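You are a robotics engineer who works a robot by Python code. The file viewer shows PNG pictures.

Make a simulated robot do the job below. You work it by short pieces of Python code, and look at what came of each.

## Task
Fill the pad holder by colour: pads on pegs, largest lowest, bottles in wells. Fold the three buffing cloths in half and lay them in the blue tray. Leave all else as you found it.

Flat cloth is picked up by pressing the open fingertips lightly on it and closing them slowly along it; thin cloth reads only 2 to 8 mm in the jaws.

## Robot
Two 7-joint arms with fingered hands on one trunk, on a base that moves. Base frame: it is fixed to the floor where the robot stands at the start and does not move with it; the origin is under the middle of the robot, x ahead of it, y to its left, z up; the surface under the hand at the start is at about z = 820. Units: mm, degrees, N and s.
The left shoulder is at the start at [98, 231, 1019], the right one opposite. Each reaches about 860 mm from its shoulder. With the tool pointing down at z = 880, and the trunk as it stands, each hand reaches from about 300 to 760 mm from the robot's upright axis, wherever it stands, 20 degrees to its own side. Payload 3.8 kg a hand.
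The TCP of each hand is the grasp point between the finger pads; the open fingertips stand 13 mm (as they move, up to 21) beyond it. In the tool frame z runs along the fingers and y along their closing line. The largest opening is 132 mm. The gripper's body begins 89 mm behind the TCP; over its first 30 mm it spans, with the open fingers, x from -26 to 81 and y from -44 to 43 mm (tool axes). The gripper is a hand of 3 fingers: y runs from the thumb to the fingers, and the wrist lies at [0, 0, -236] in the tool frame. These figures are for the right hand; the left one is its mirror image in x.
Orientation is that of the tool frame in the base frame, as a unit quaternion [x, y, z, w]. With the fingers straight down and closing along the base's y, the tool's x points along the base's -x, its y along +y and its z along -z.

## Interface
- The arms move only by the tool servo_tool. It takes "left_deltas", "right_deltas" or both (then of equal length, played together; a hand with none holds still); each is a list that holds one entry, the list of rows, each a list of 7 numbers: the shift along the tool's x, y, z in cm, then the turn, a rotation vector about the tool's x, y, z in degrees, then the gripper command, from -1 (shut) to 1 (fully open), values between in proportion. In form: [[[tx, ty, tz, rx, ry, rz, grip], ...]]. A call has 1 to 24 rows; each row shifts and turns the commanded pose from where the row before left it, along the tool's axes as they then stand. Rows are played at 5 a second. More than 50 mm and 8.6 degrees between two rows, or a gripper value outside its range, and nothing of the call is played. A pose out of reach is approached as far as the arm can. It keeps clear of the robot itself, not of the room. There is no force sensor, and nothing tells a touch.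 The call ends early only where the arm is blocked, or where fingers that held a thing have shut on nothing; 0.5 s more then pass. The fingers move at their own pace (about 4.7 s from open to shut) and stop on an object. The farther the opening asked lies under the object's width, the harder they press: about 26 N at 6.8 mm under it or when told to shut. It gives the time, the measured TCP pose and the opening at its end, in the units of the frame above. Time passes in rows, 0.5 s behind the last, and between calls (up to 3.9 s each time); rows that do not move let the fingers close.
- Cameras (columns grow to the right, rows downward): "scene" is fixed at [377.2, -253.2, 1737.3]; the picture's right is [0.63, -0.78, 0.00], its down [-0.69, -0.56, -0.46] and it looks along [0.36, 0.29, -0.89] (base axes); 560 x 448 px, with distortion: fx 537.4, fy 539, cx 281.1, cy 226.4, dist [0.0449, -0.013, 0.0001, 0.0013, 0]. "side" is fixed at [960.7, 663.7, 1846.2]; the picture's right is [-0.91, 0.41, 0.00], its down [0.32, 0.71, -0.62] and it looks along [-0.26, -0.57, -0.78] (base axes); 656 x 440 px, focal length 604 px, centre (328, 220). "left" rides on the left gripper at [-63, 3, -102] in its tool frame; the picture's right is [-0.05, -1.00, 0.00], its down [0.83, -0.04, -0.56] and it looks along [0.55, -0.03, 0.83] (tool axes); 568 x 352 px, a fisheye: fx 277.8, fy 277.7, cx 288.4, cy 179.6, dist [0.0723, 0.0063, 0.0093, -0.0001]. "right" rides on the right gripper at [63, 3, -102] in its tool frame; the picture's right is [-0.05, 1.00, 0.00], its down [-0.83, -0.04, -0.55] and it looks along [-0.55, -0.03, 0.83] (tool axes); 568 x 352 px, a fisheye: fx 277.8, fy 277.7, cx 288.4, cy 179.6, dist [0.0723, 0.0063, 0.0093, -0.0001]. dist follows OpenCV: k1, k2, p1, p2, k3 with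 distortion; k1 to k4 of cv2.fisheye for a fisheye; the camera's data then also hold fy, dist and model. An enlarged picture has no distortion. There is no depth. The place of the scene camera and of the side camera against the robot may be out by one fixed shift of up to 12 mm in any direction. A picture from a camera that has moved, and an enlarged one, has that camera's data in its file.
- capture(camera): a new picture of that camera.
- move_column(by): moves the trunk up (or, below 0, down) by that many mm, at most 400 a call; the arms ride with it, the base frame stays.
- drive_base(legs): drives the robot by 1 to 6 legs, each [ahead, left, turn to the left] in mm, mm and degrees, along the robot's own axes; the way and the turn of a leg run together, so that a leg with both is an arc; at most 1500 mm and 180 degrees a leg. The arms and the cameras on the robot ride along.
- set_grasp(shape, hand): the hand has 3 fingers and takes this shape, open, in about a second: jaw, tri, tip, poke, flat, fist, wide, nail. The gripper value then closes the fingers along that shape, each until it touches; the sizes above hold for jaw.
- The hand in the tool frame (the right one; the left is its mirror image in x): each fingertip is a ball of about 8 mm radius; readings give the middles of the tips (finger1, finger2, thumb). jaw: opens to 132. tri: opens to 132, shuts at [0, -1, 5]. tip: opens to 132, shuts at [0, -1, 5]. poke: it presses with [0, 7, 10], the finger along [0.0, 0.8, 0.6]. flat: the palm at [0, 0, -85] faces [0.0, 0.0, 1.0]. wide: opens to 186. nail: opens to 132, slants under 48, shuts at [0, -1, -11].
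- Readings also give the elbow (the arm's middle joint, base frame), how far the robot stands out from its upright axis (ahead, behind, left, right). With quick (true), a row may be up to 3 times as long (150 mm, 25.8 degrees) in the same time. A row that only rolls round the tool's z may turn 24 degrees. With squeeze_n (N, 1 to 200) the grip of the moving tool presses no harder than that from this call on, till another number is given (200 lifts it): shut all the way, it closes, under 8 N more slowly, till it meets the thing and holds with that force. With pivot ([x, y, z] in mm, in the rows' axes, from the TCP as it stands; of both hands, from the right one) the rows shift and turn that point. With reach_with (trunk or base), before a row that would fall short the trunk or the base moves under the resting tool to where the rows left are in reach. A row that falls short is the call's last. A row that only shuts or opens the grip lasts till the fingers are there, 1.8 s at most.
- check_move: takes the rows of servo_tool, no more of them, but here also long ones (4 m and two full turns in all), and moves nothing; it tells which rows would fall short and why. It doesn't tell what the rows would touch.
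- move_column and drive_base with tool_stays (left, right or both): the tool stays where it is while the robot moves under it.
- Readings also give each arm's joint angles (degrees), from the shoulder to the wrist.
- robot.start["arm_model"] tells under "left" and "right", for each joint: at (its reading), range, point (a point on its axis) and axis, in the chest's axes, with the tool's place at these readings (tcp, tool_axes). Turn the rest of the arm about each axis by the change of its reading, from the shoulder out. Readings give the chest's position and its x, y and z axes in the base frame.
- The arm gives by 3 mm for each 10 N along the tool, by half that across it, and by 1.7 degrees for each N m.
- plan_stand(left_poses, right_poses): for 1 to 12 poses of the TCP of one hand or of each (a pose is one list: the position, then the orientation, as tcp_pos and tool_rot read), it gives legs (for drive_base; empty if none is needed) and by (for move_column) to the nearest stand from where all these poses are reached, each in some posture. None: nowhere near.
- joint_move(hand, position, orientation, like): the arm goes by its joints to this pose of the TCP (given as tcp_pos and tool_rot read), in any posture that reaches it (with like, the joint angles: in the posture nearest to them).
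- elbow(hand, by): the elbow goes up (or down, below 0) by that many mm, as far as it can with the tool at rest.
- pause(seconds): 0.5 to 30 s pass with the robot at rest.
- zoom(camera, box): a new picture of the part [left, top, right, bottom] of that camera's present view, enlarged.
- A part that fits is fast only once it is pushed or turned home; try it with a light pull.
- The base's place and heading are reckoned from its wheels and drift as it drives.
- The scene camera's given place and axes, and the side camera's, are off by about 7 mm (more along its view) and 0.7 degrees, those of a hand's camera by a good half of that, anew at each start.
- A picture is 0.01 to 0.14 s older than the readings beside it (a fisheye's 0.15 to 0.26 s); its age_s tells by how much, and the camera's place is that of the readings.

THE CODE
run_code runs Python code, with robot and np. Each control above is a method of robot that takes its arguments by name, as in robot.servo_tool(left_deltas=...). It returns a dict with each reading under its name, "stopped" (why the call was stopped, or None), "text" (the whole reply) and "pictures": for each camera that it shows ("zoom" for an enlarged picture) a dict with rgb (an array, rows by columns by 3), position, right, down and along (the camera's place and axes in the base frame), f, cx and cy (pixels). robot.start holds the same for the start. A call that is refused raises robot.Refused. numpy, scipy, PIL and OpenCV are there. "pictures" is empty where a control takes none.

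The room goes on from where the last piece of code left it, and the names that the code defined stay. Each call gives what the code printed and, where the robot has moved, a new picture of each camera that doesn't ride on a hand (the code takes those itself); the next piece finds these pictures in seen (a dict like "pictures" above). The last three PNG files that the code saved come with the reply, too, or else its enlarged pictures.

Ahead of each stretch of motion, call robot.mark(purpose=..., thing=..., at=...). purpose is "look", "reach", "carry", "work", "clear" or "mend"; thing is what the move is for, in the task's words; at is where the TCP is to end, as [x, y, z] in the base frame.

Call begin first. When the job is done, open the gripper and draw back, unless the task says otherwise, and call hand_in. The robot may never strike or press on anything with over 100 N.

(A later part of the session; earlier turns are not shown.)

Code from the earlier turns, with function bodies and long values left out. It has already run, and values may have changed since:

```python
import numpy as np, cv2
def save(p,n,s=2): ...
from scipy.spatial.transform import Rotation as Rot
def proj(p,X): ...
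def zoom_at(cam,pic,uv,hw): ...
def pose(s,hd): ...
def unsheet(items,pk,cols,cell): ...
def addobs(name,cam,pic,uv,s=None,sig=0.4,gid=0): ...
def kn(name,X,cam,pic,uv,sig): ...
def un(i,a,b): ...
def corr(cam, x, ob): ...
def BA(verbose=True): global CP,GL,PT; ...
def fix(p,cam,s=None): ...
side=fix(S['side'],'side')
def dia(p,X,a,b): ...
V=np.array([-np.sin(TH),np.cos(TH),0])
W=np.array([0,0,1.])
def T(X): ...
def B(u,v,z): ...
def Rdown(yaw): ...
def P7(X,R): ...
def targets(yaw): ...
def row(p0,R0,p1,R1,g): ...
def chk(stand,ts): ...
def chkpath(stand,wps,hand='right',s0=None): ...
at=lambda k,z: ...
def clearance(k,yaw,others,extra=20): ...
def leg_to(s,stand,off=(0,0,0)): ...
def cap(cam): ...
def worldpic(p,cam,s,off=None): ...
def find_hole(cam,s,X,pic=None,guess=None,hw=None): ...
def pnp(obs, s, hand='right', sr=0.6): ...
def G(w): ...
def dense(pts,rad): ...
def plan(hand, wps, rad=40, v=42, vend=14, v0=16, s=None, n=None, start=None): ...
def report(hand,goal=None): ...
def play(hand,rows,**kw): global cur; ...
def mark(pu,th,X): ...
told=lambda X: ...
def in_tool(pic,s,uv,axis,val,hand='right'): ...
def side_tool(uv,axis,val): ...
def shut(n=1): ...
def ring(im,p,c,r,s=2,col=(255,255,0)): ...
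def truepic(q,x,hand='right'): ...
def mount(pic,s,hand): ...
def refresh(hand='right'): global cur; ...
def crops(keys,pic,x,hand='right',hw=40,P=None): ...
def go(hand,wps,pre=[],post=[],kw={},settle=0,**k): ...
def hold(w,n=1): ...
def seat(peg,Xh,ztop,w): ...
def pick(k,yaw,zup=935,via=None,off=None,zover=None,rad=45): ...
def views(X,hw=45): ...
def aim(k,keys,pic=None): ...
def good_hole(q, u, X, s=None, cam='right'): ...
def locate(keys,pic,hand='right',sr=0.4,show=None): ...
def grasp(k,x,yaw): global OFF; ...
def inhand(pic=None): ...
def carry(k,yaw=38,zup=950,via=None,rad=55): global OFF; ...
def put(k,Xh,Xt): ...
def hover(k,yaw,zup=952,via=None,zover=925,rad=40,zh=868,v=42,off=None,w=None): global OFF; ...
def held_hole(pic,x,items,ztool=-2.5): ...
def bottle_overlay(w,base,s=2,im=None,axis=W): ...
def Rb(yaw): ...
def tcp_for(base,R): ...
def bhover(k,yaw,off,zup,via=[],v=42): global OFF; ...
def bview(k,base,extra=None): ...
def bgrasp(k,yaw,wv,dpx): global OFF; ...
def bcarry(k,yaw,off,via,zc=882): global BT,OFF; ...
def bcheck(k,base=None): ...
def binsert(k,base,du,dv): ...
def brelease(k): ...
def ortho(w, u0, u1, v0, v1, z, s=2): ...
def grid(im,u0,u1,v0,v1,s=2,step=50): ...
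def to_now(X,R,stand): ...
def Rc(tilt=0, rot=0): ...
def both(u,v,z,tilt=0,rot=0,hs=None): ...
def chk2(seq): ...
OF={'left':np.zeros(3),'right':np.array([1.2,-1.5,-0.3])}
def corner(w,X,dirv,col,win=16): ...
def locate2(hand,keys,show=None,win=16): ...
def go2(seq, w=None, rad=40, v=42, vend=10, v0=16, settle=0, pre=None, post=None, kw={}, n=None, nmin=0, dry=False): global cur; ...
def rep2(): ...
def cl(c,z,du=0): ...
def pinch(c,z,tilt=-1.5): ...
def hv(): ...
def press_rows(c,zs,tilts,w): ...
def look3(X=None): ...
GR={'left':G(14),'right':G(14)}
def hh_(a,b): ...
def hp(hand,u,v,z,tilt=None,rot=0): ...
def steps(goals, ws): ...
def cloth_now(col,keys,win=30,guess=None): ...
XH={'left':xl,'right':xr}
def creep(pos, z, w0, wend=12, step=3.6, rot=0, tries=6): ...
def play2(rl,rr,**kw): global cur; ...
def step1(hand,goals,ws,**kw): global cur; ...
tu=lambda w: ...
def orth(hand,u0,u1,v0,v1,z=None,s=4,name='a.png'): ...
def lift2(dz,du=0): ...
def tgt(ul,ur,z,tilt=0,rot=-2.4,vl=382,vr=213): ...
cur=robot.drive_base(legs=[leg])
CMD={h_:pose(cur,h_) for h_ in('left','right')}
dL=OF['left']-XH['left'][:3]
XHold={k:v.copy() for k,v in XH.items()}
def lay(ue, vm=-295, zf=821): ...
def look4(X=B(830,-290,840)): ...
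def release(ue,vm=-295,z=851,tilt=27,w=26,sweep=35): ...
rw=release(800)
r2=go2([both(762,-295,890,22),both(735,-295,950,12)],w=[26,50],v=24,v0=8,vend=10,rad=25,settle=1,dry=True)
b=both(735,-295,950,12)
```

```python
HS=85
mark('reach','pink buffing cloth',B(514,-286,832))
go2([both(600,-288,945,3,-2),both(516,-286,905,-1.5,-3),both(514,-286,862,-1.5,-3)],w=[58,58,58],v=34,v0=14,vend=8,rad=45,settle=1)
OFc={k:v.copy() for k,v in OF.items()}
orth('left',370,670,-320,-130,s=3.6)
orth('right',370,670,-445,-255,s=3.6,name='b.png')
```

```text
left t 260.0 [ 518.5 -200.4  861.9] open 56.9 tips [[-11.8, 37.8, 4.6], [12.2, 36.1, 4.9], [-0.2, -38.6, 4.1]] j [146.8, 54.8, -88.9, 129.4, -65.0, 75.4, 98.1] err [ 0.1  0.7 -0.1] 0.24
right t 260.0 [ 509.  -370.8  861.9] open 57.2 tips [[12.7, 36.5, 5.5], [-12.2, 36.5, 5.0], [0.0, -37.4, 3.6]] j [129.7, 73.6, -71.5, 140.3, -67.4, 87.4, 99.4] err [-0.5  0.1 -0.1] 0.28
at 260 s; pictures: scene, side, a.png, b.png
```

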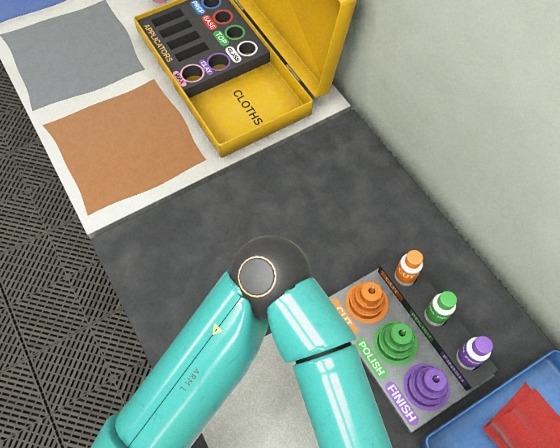

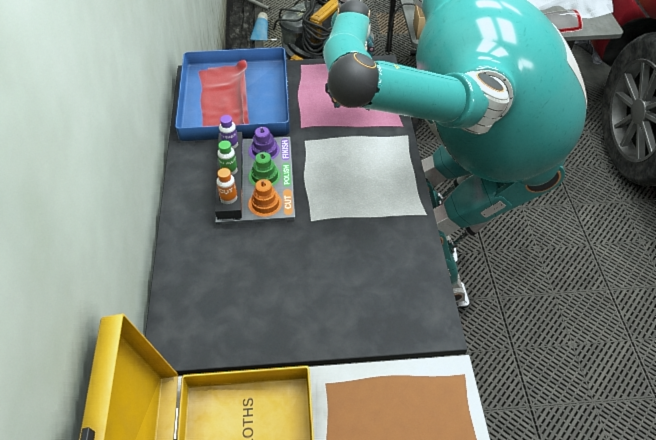

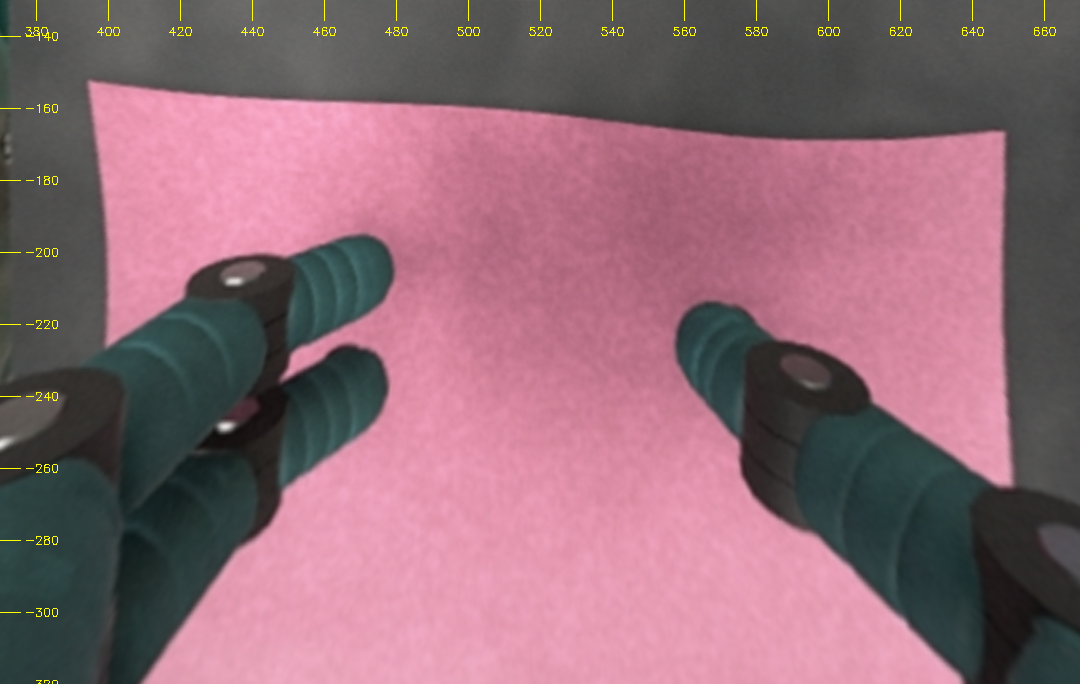

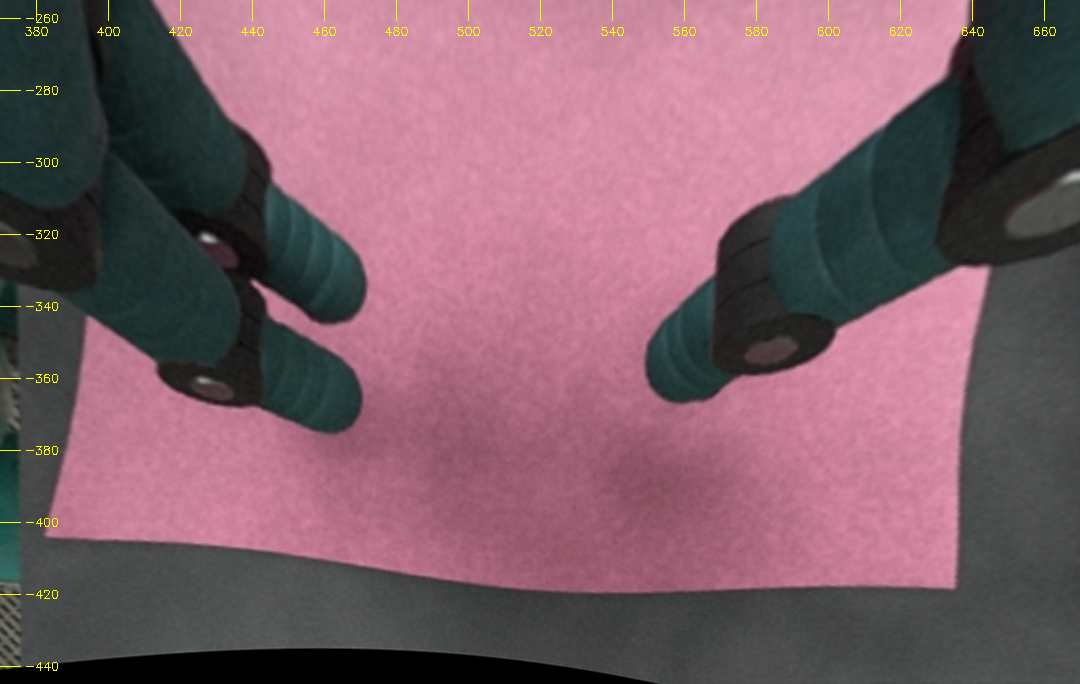

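```python
P0={'left':(520,-205),'right':(509.5,-375)};RT=-3.3
def down(P0,rot,zs,w=58,tilt=-1.2):
    p_now={h_:T(CMD[h_][0]+OF[h_]) for h_ in P0}
    goals={h_:[] for h_ in P0};ws={h_:[] for h_ in P0}
    for i,z in enumerate(zs):
        t=min(1,(i+1)/2)
        for h_ in P0:
            goals[h_].append(hp(h_,*(p_now[h_][:2]+(np.array(P0[h_])-p_now[h_][:2])*t),z,tilt=tilt,rot=rot));ws[h_].append(w)
    steps(goals,ws)
down(P0,RT,[853,844,837.5,833.5,831.5,831.0])
```

```text
left t 261.7 [ 520.3 -204.8  832.1] open 57.2 tips [[-11.8, 37.8, 4.6], [12.2, 36.1, 4.9], [-0.2, -38.6, 4.1]] j [144.1, 52.4, -91.2, 130.3, -70.6, 73.0, 100.3] err [0.3 0.2 1.1] 0.33
right t 261.7 [ 509.8 -375.1  833.1] open 57.2 tips [[11.4, 37.1, 5.1], [-12.2, 36.5, 5.0], [0.0, -37.4, 3.6]] j [125.8, 73.6, -73.5, 142.3, -73.2, 85.4, 100.6] err [ 0.3 -0.1  2.1] 0.28
at 262 s; pictures: scene, side
```

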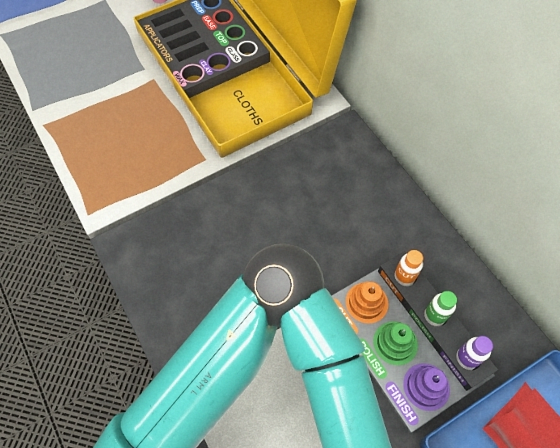

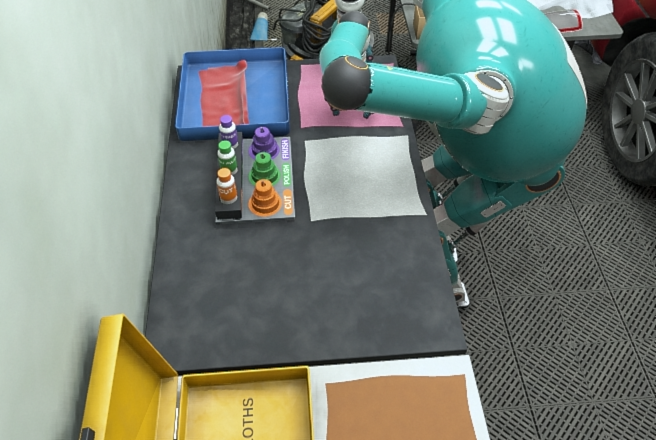

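```python
mark('work','pink buffing cloth',B(492,-289,832))
def gather(P0,rot,zc,w0=58,w1=13,n=11,tilt=-1.2,k=0.5):
    c,s=np.cos(np.radians(rot)),np.sin(np.radians(rot))
    goals={h_:[] for h_ in P0};ws={h_:[] for h_ in P0}
    for i in range(n):
        w_=w0+(w1-w0)*(i+1)/n;d=-(w0-w_)*k
        for h_ in P0:
            goals[h_].append(hp(h_,P0[h_][0]+d*c,P0[h_][1]+d*s,zc[h_],tilt=tilt,rot=rot));ws[h_].append(w_)
    steps(goals,ws)
gather(P0,RT,{'left':831.0,'right':831.7})
orth('left',370,670,-320,-130,s=3.6)
orth('right',370,670,-445,-255,s=3.6,name='b.png')
```

```text
left t 264.4 [ 498.5 -203.6  831.7] open 15.1 tips [[-12.2, 12.9, 4.4], [11.9, 14.5, 4.3], [-0.1, -12.8, 3.1]] j [145.5, 51.7, -91.1, 133.9, -70.3, 71.5, 104.4] err [0.9 0.1 0.7] 0.22
right t 264.4 [ 491.2 -375.5  835.6] open 14.8 tips [[11.2, 15.7, 4.9], [-12.2, 14.7, 5.1], [-0.6, -15.2, 4.6]] j [94.1, 55.0, -33.6, 143.8, -74.4, 115.1, 113.0] err [ 4.2 -1.8  3.9] 0.81
at 265 s; pictures: scene, side, a.png, b.png
```

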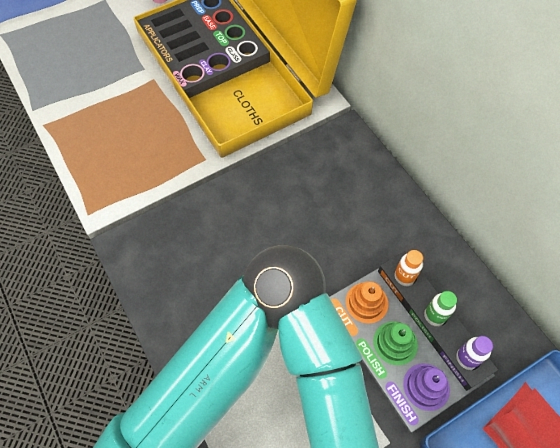

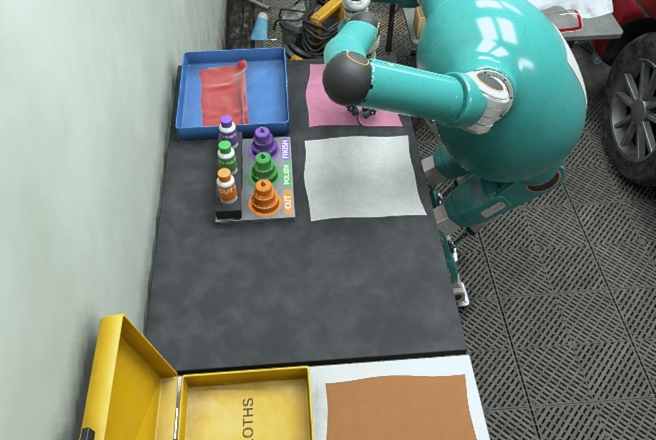

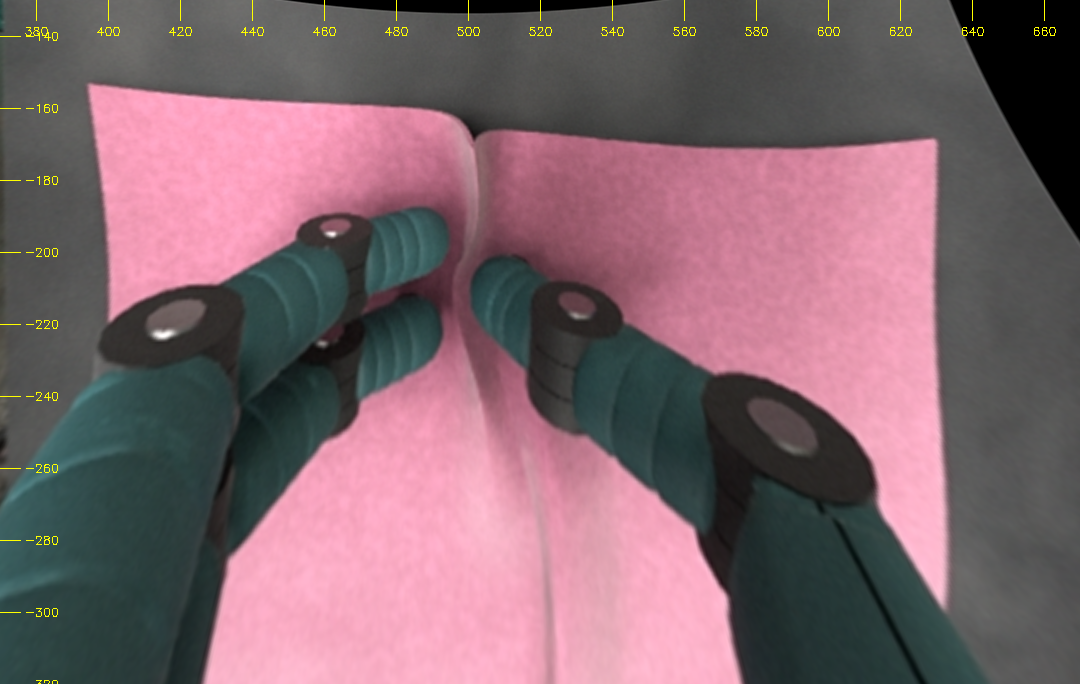

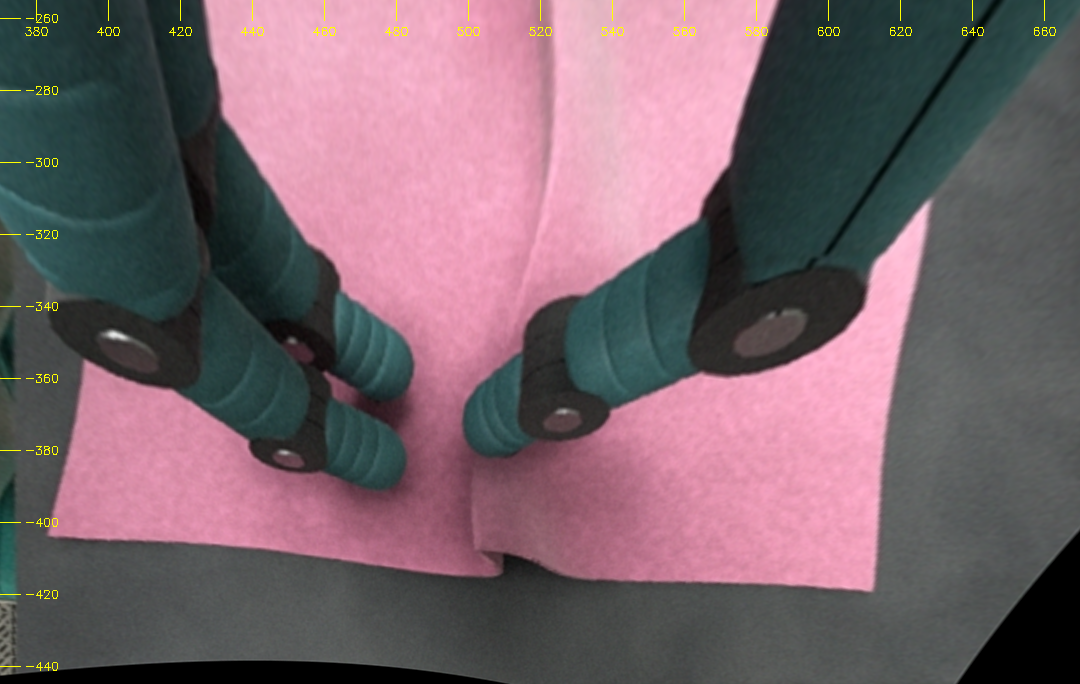

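```python
mark('mend','pink buffing cloth',B(509,-290,832))
P1={'left':(515,-205),'right':(503,-375)};W1={'left':44,'right':41}
p_now={h_:T(CMD[h_][0]+OF[h_]) for h_ in P1}
goals={h_:[] for h_ in P1};ws={h_:[] for h_ in P1}
prof=[(0.1,838,0.0),(0.3,842,0.3),(0.55,843,0.55),(0.8,842,0.8),(1,839,1),(1,835,1),(1,832.3,1),(1,831.3,1),(1,831.2,1)]
for t,z,tw in prof:
    for h_ in P1:
        goals[h_].append(hp(h_,*(p_now[h_][:2]+(np.array(P1[h_])-p_now[h_][:2])*t),z,tilt=-1.2+2.2*t,rot=RT));ws[h_].append(W1[h_] if tw>0 else 17)
steps(goals,ws)
orth('left',370,670,-320,-130,s=3.6)
orth('right',370,670,-445,-255,s=3.6,name='b.png')
```

```text
left t 267.2 [ 515.6 -204.6  833.2] open 43.6 tips [[-11.8, 29.5, 4.4], [12.3, 28.7, 5.1], [0.4, -31.7, 4.1]] j [145.5, 52.4, -91.5, 132.6, -72.0, 71.9, 102.9] err [0.6 0.4 2. ] 0.23
right t 267.2 [ 507.2 -376.6  834.7] open 41.8 tips [[11.8, 29.1, 5.3], [-11.7, 27.9, 5.2], [0.2, -29.1, 3.9]] j [104.7, 65.7, -47.4, 143.0, -75.6, 102.2, 106.8] err [ 4.2 -1.6  3.5] 1.13
at 267 s; pictures: scene, side, a.png, b.png
```

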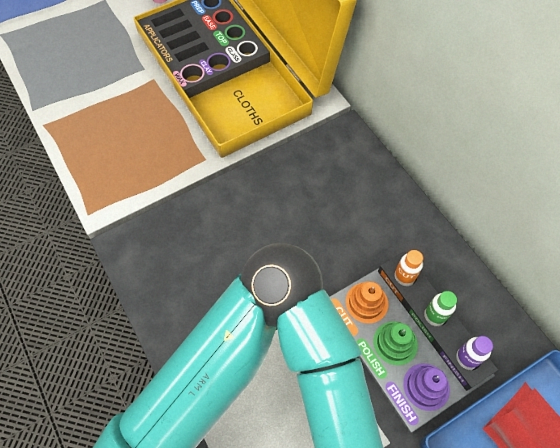

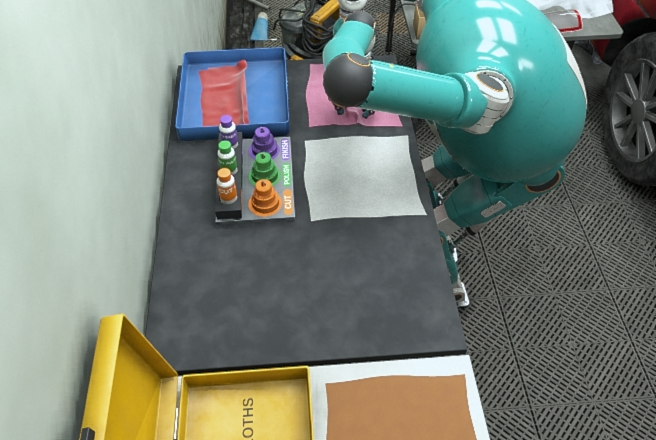

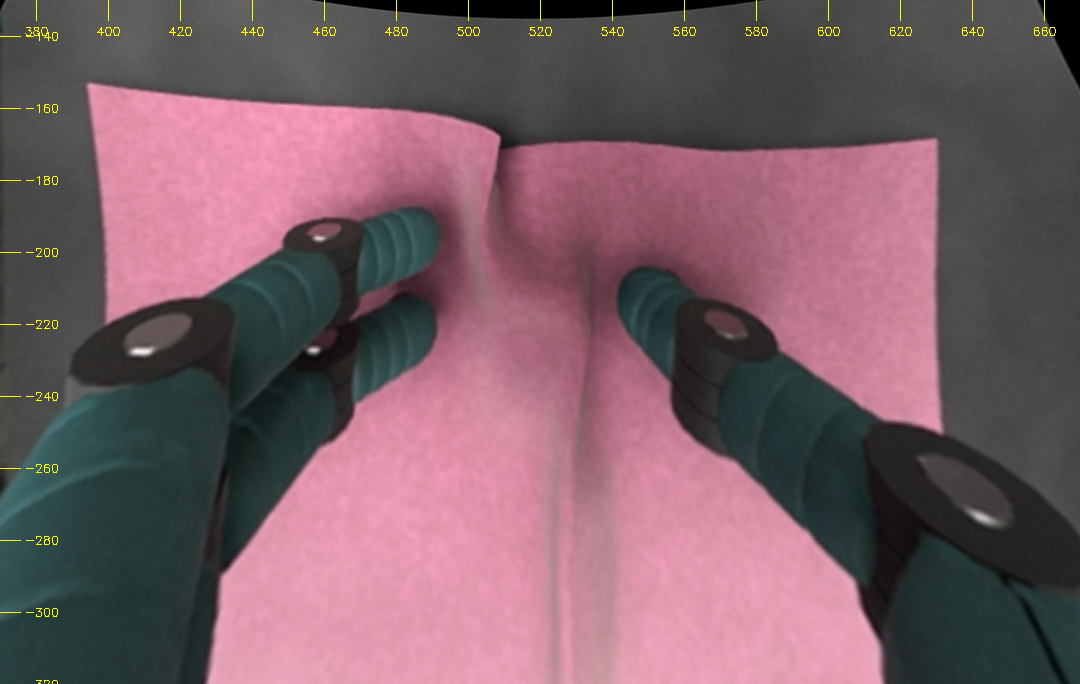

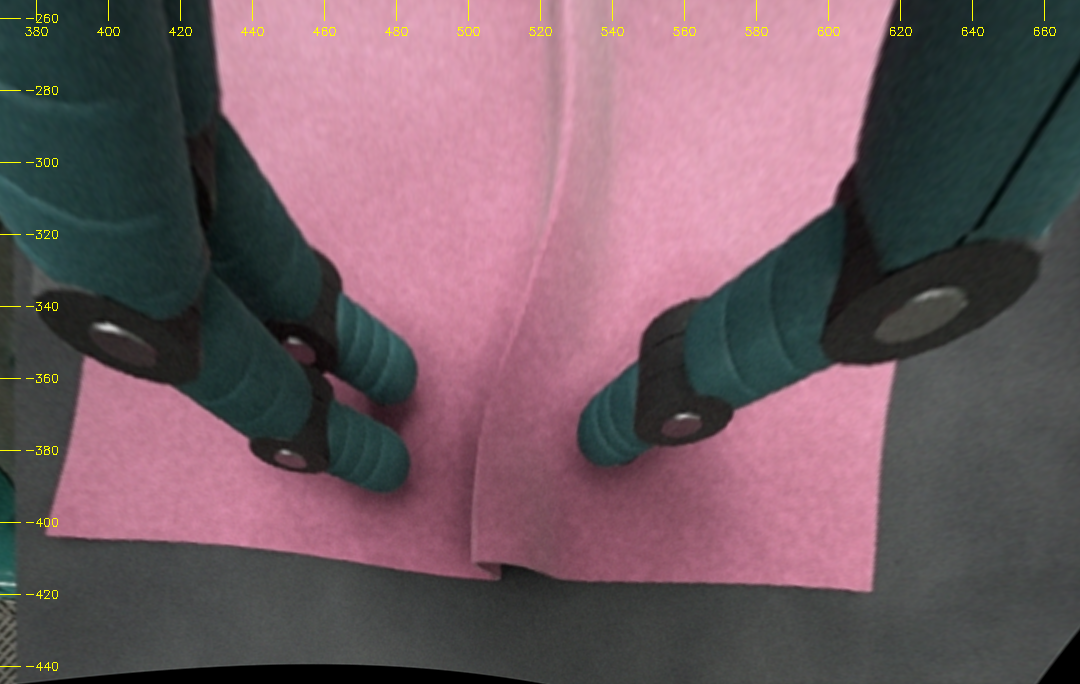

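```python
print(cur['text'])
print(robot.check_move(right_deltas=[[[0,0,0.35,0,0,0,G(41)],[0,-0.5,0,0,0,0,G(41)],[0,-1.0,0,0,0,0,G(41)]]])['text'])
print(robot.check_move(right_deltas=[[[0,0.5,0.35,0,0,0,G(41)],[0,0.5,0,0,0,0,G(41)],[0,1.0,0,0,0,0,G(41)]]])['text'])
p,R=pose(cur,'right');print((CMD['right'][1].inv()*R).as_rotvec(degrees=True))
```

```text
clock: 267.2
left_tcp_pos: [413.9, -361.0, 834.2]
left_tool_rot: [-0.545, 0.839, -0.008, 0.003]
left_grip_width: 43.6
left_shape: jaw
left_fingertips: [[-11.8, 29.5, 4.4], [12.3, 28.7, 5.1], [0.4, -31.7, 4.1]]
left_joint angles: [145.5, 52.4, -91.5, 132.6, -72.0, 71.9, 102.9]
left_elbow: [558.9, -111.9, 1154.1]
right_tcp_pos: [349.1, -524.0, 836.0]
right_tool_rot: [-0.54, 0.841, 0.0, 0.002]
right_grip_width: 41.8
right_shape: jaw
right_fingertips: [[11.8, 29.1, 5.3], [-11.7, 27.9, 5.2], [0.2, -29.1, 3.9]]
right_joint angles: [104.7, 65.7, -47.4, 143.0, -75.6, 102.2, 106.8]
right_elbow: [281.0, -807.0, 1002.1]
left joints allow a turn about the tool's z of: [280.0, -80.0]
right joints allow a turn about the tool's z of: [70.0, -280.0]
trunk travel left (down, up): [-299.0, 183.0]
robot x, y, heading: [93.0, -279.7, -20.4]
stands out: [450.0, 290.0, 390.0, 500.0]
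chest position: [143.5, -298.0, 1000.7]
chest axes: [[0.7898, -0.2933, -0.5386], [0.3481, 0.9374, 0.0], [0.5049, -0.1875, 0.8425]]
every row is in reach
right fingertips at the last pose, as now bent (base frame): [[331.0, -529.0, 827.0], [342.0, -508.0, 828.0], [389.0, -542.0, 829.0]]
right hand would fall short: row 2, 3 (row 2: joint 4, 6 at its end (1 is at the shoulder); short by 4.0 mm and 0.0 degrees; another posture of the arm reaches the last pose; with reach_with the robot looks for a place from which the rows are in reach)
right fingertips at the last pose, as now bent (base frame): [[300.0, -515.0, 827.0], [310.0, -493.0, 827.0], [357.0, -528.0, 829.0]]
[-0.9 -0.2  0.7]
at 267 s; pictures: scene, side
```

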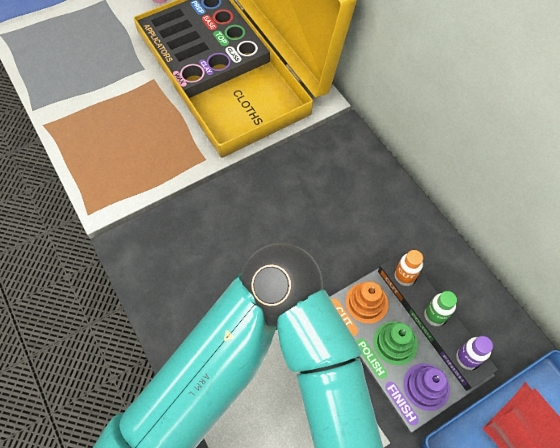

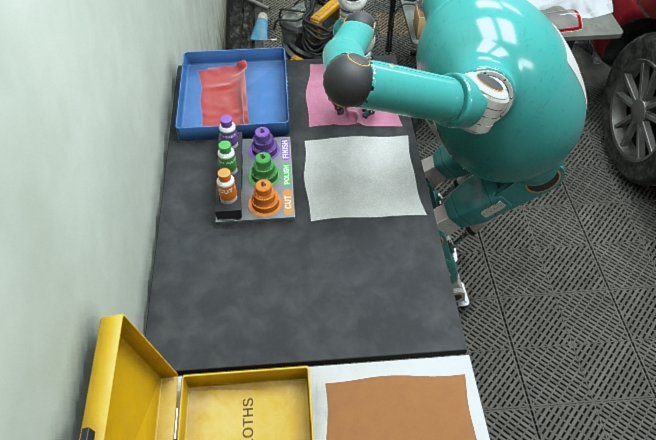

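```python
CMD['right']=pose(cur,'right')
mark('work','pink buffing cloth',B(525,-291,832))
P1={'left':(515,-205),'right':(505,-376)};zc={'left':831.6,'right':831.5}
c,s=np.cos(np.radians(RT)),np.sin(np.radians(RT))
goals={h_:[hp(h_,*P1[h_],zc[h_],tilt=1,rot=RT)]*2 for h_ in P1};ws={h_:[W1[h_]]*2 for h_ in P1}
n=8
for i in range(n):
    for h_ in P1:
        w_=W1[h_]+(12-W1[h_])*(i+1)/n;d=(W1[h_]-w_)*0.5
        goals[h_].append(hp(h_,P1[h_][0]+d*c,P1[h_][1]+d*s,zc[h_],tilt=1,rot=RT));ws[h_].append(w_)
steps(goals,ws)
orth('left',370,670,-320,-130,s=3.6)
orth('right',370,670,-445,-255,s=3.6,name='b.png')
```

```text
left t 269.7 [ 531.7 -205.6  832.6] open 20.2 tips [[-11.5, 15.5, 4.5], [12.0, 23.3, 4.9], [0.1, -15.3, 3.2]] j [144.6, 52.6, -92.0, 129.9, -72.5, 72.5, 100.0] err [0.7 0.3 1. ] 0.23
right t 269.7 [ 518.5 -376.6  832.5] open 23.0 tips [[11.5, 17.3, 3.5], [-11.6, 26.8, 4.0], [0.7, -8.2, 0.3]] j [104.2, 65.5, -48.1, 141.5, -77.7, 102.7, 104.4] err [-1.   0.3  1. ] 0.23
at 271 s; pictures: scene, side, a.png, b.png
```

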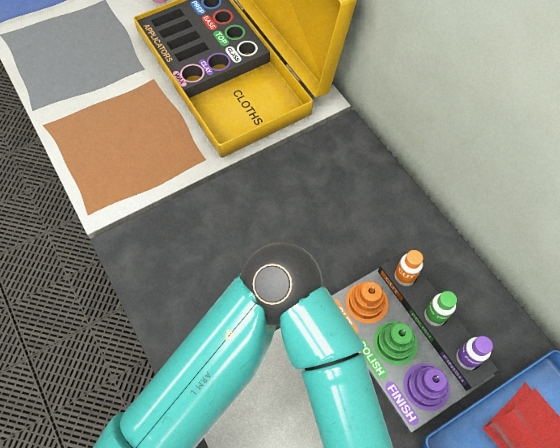

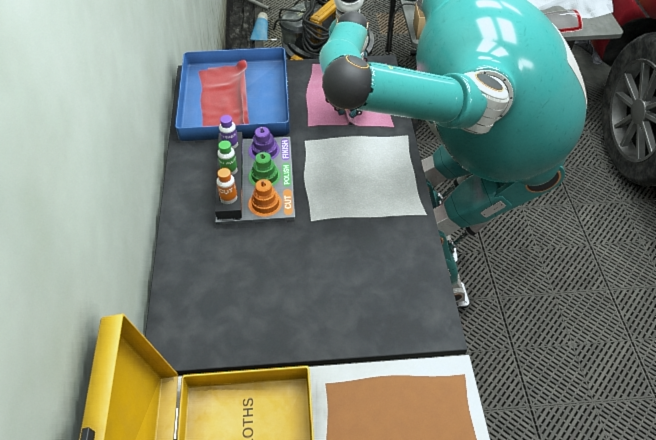

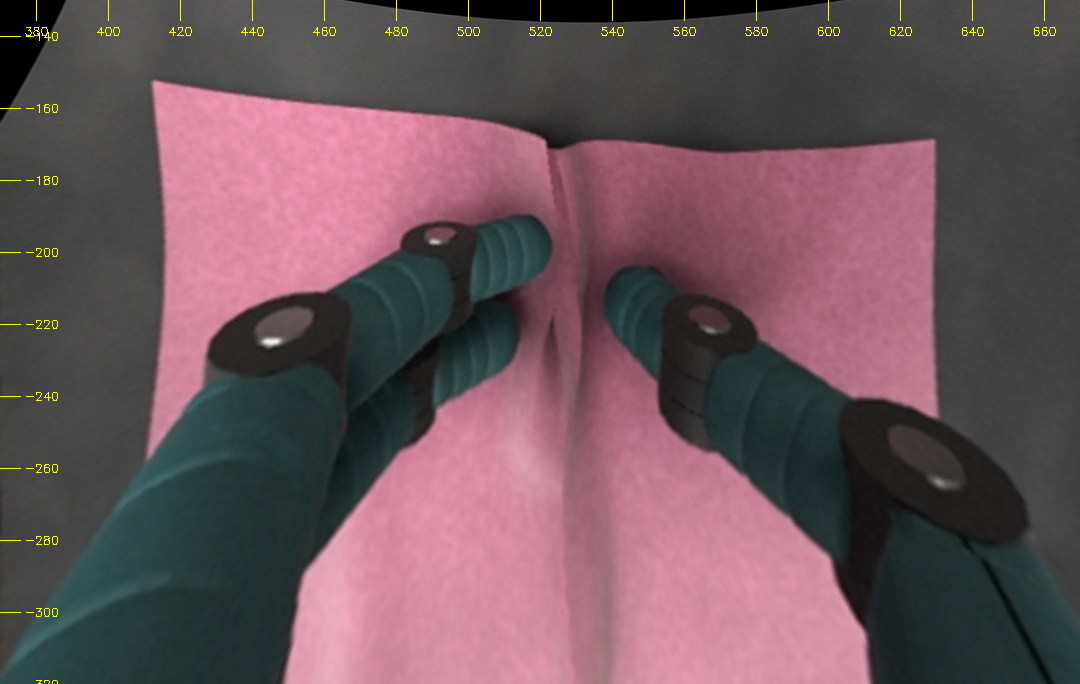

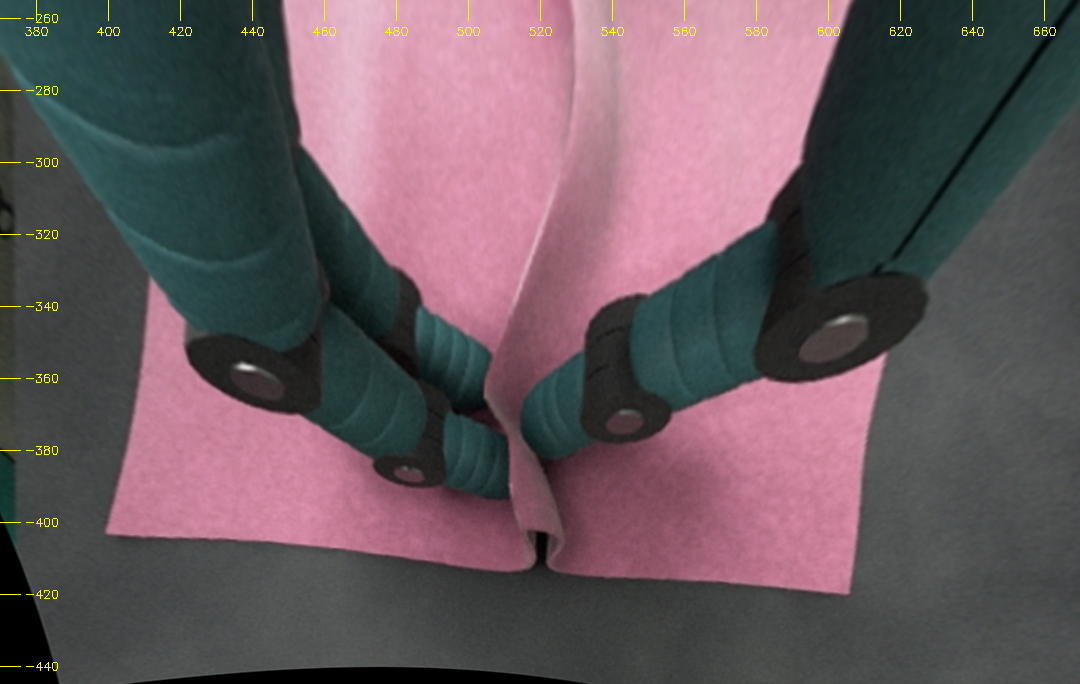

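```python
mark('mend','pink buffing cloth',B(533,-206,832))
seq=[(530,836,42),(526,839,42),(522,839,42),(519,837,42),(518.5,834,42),(518.5,831.9,42),(518.5,831.6,42)]
for i in range(8): seq.append((518.5+15*(i+1)/8,831.6,42-30*(i+1)/8))
step1('left',[hp('left',u,-205.5,z,tilt=1.5,rot=RT) for u,z,w in seq],[w for u,z,w in seq],squeeze_n=200)
orth('left',370,670,-320,-130,s=3.6)
save(cap('right'),'b.png');save(cap('left'),'c.png')
```

```text
left t 274.2 [ 534.3 -205.3  832.9] open 12.2 tips [[-12.2, 9.6, 3.3], [12.0, 9.7, 2.9], [-0.2, -8.0, 1.3]] j [144.5, 52.6, -91.8, 129.9, -73.1, 73.0, 100.2] err [0.8 0.2 1.3] 0.18
right t 274.2 [ 519.4 -377.1  832.6] open 6.8 tips [[12.2, 11.6, 3.5], [-12.2, 18.0, 3.9], [-0.5, -6.1, 4.4]] j [104.4, 65.7, -48.2, 141.7, -78.0, 102.5, 104.5] err [-0.1 -0.2  1.1] 0.36
at 275 s; pictures: scene, side, a.png, b.png, c.png
```

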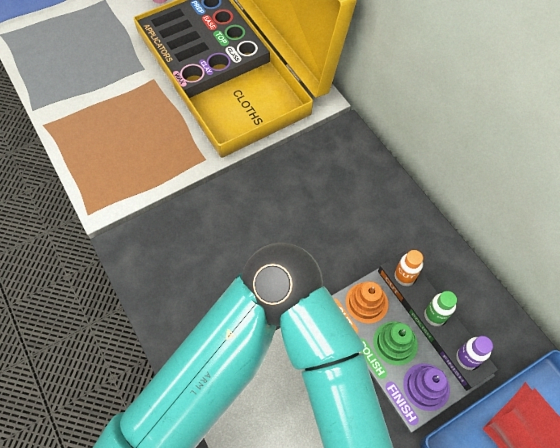

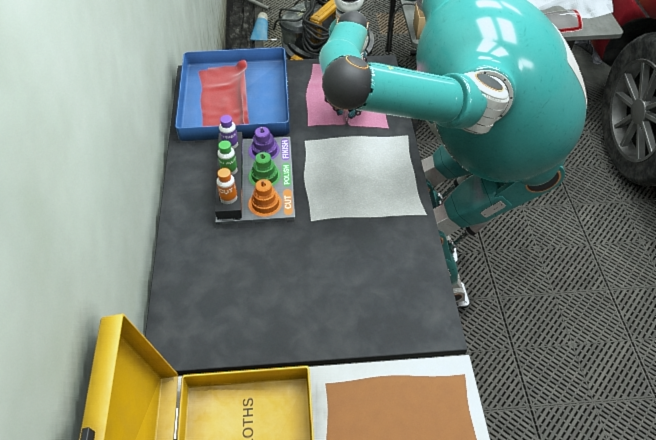

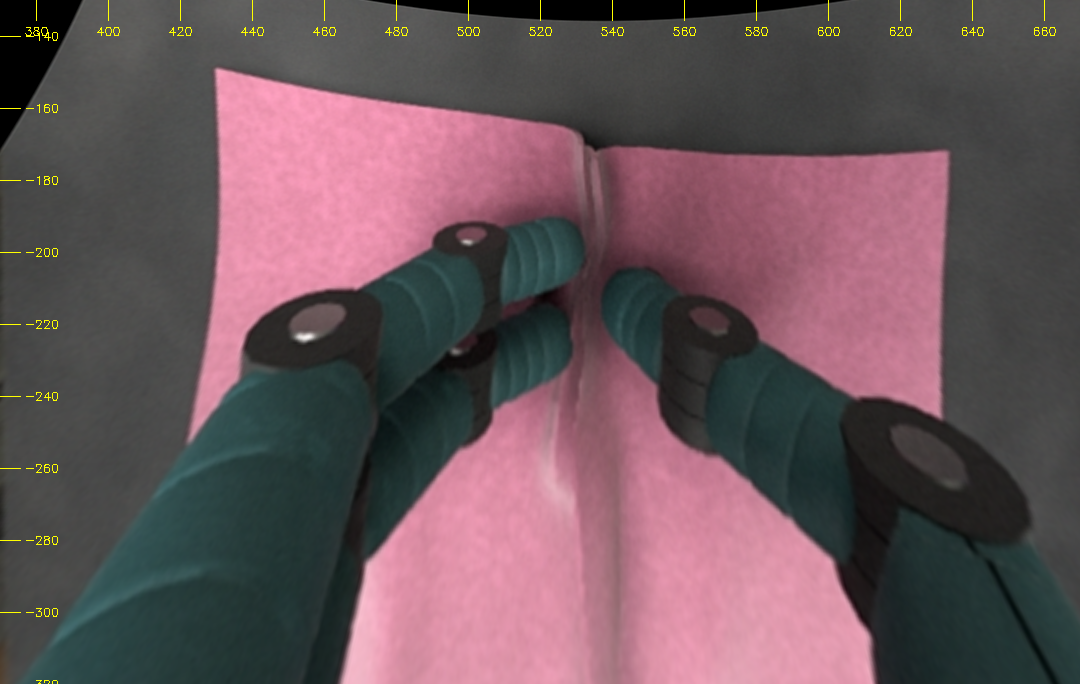

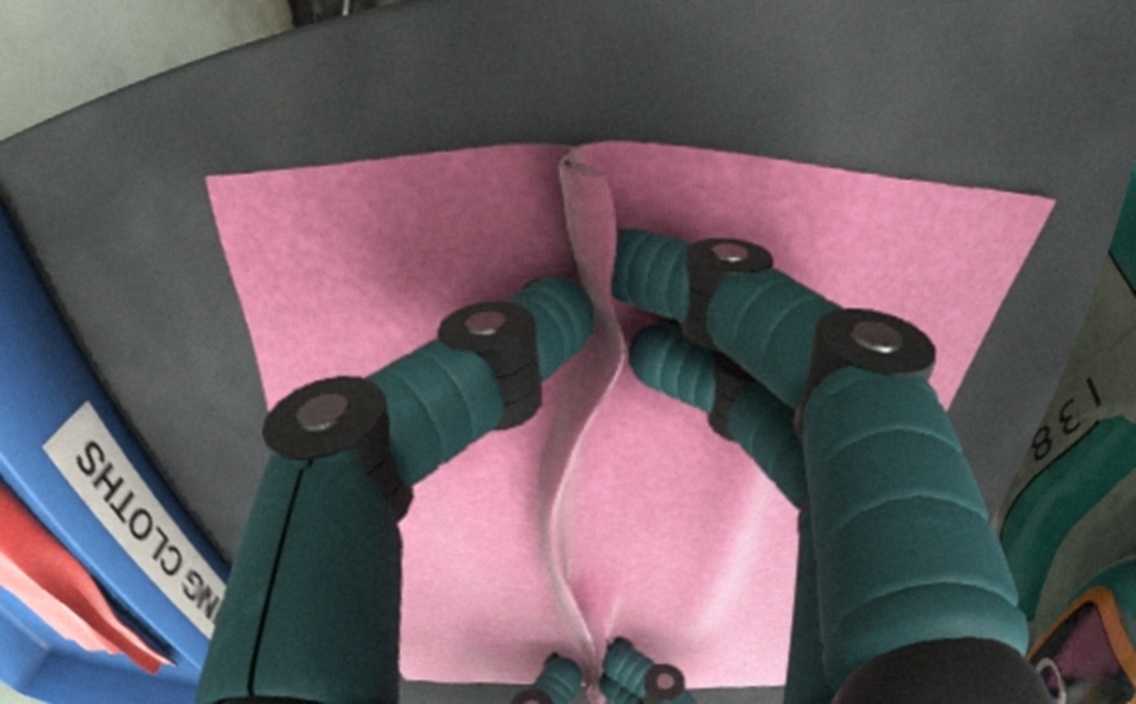

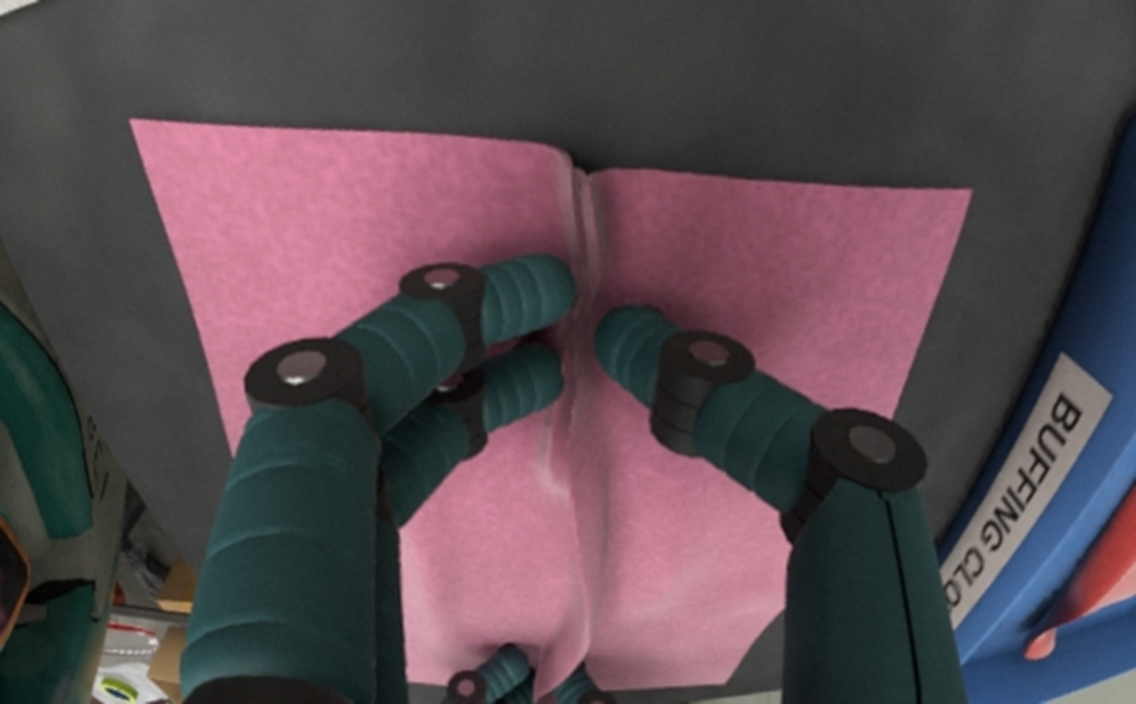

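```python
mark('work','pink buffing cloth',B(527,-291,833))
def shut2(dz={'left':0.6,'right':1.0},ws_=(9,5,0,0,0),dt=-1.0):
    rows={}
    for h_ in('left','right'):
        rows[h_]=[];p0,R0=CMD[h_]
        for i,w in enumerate(ws_):
            t=min(1,(i+1)/3);g1=(p0+W*dz[h_]*t,Rot.from_rotvec(-np.radians(dt*t)*V)*R0)
            rows[h_].append([float(a) for a in row(*CMD[h_],*g1,G(w))]);CMD[h_]=g1
    play2(rows['left'],rows['right'],squeeze_n=10)
    if cur['stopped']:
        for h_ in CMD: CMD[h_]=pose(cur,h_)
    rep2()
shut2()
save(cap('left'),'a.png');save(cap('right'),'b.png')
```

```text
left t 276.0 [ 534.  -205.6  834. ] open 0.0 tips [[-11.6, 6.6, 7.3], [11.8, 6.2, 6.3], [-0.4, -6.9, 5.6]] j [144.2, 52.8, -91.5, 129.2, -72.1, 73.2, 99.2] err [ 0.5 -0.1  1.8] 0.28
right t 276.0 [ 519.4 -376.8  834.3] open 0.0 tips [[11.7, 8.1, 6.2], [-12.4, 8.0, 5.7], [0.4, -5.6, 4.5]] j [104.2, 65.9, -47.9, 140.8, -76.9, 102.5, 103.6] err [-0.  -0.   1.8] 0.20
at 277 s; pictures: scene, side, a.png, b.png
```

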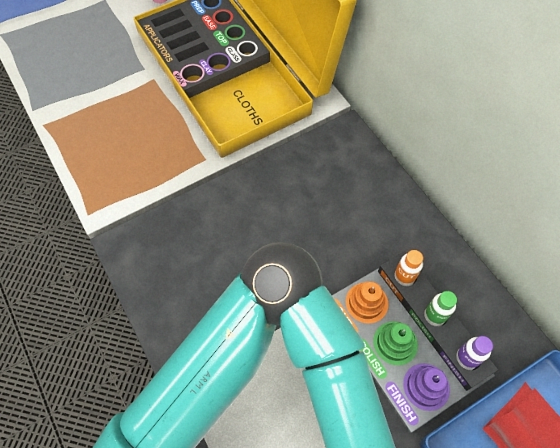

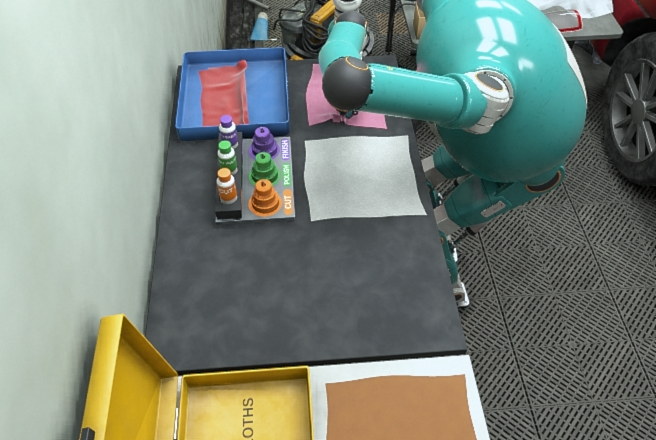

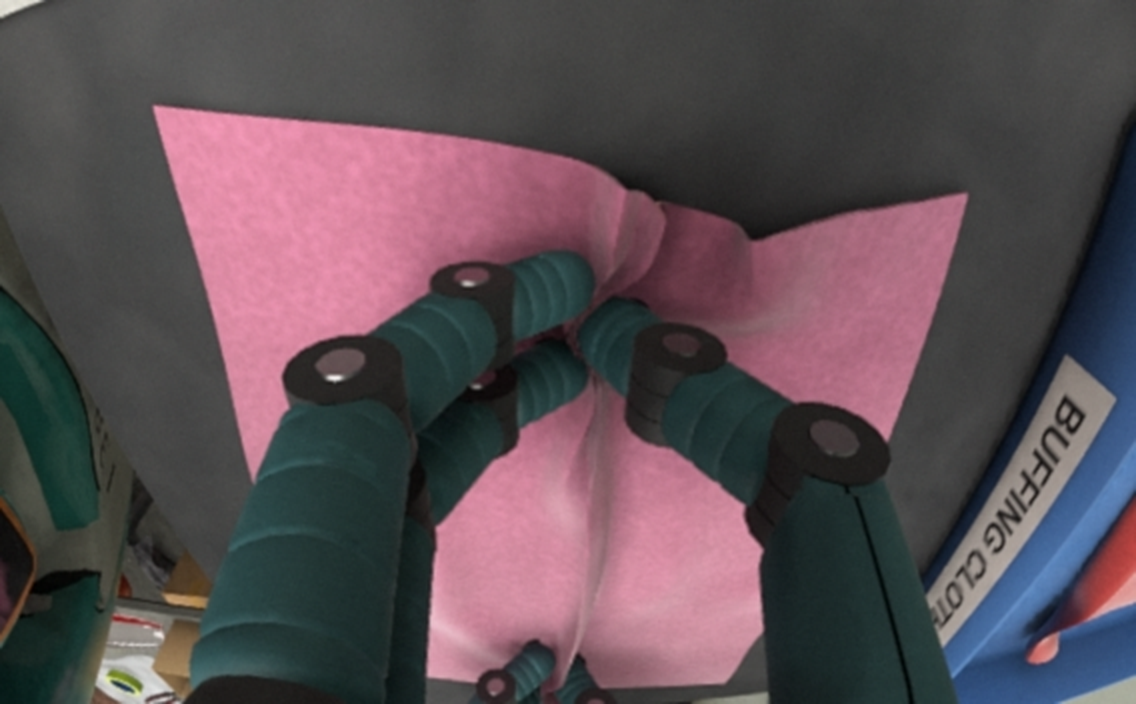

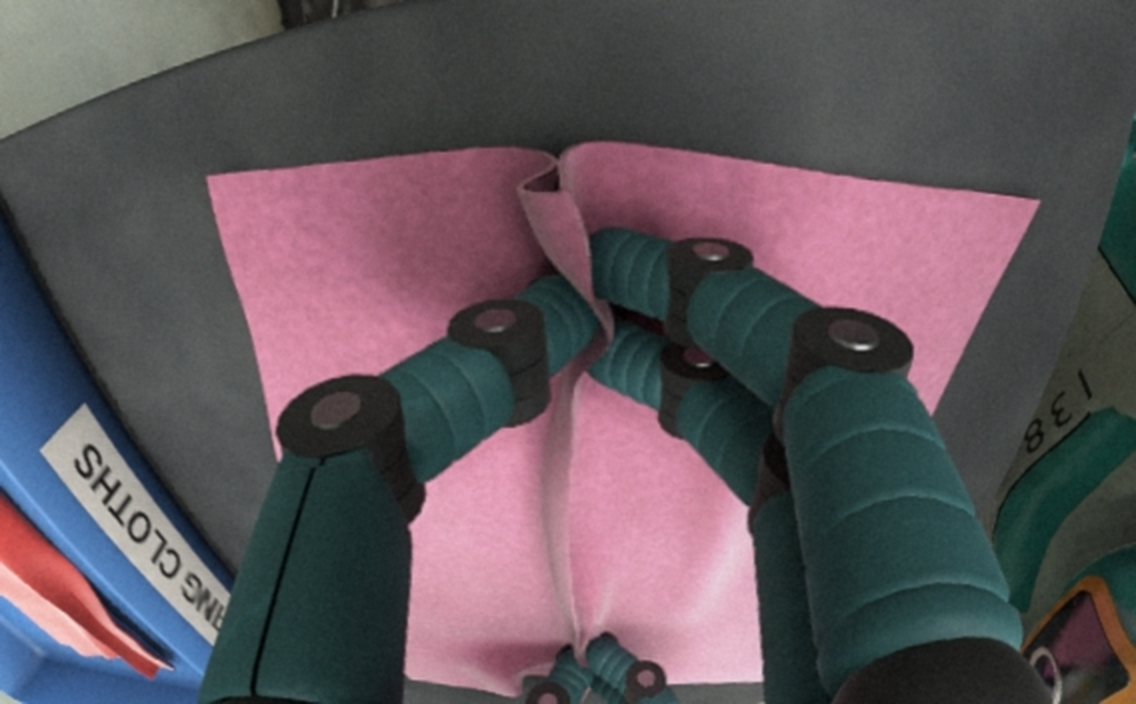

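```python
mark('work','pink buffing cloth',B(527,-291,965))
go2([lift2(36)],v=7,v0=2.5,vend=6,settle=1)
save(cap('left'),'a.png');save(cap('right'),'b.png')
z=zoom_at('side',cap('side'),proj(side,B(530,-230,830)),50);save(z,'c.png',2)
```

```text
left t 278.3 [ 534.5 -205.4  869.4] open 0.0 tips [[-11.3, 5.6, 7.1], [11.8, 6.2, 6.3], [0.0, -7.1, 5.7]] j [147.2, 54.5, -88.2, 127.5, -66.5, 76.8, 96.8] err [1.  0.1 1.2] 0.28
right t 278.3 [ 519.6 -376.8  868.9] open 0.0 tips [[12.1, 7.5, 4.4], [-12.0, 7.0, 6.5], [-0.3, -3.4, 5.5]] j [112.1, 68.1, -48.9, 138.7, -69.9, 101.9, 103.1] err [0.1 0.1 0.4] 0.21
at 279 s; pictures: scene, side, a.png, b.png, c.png
```

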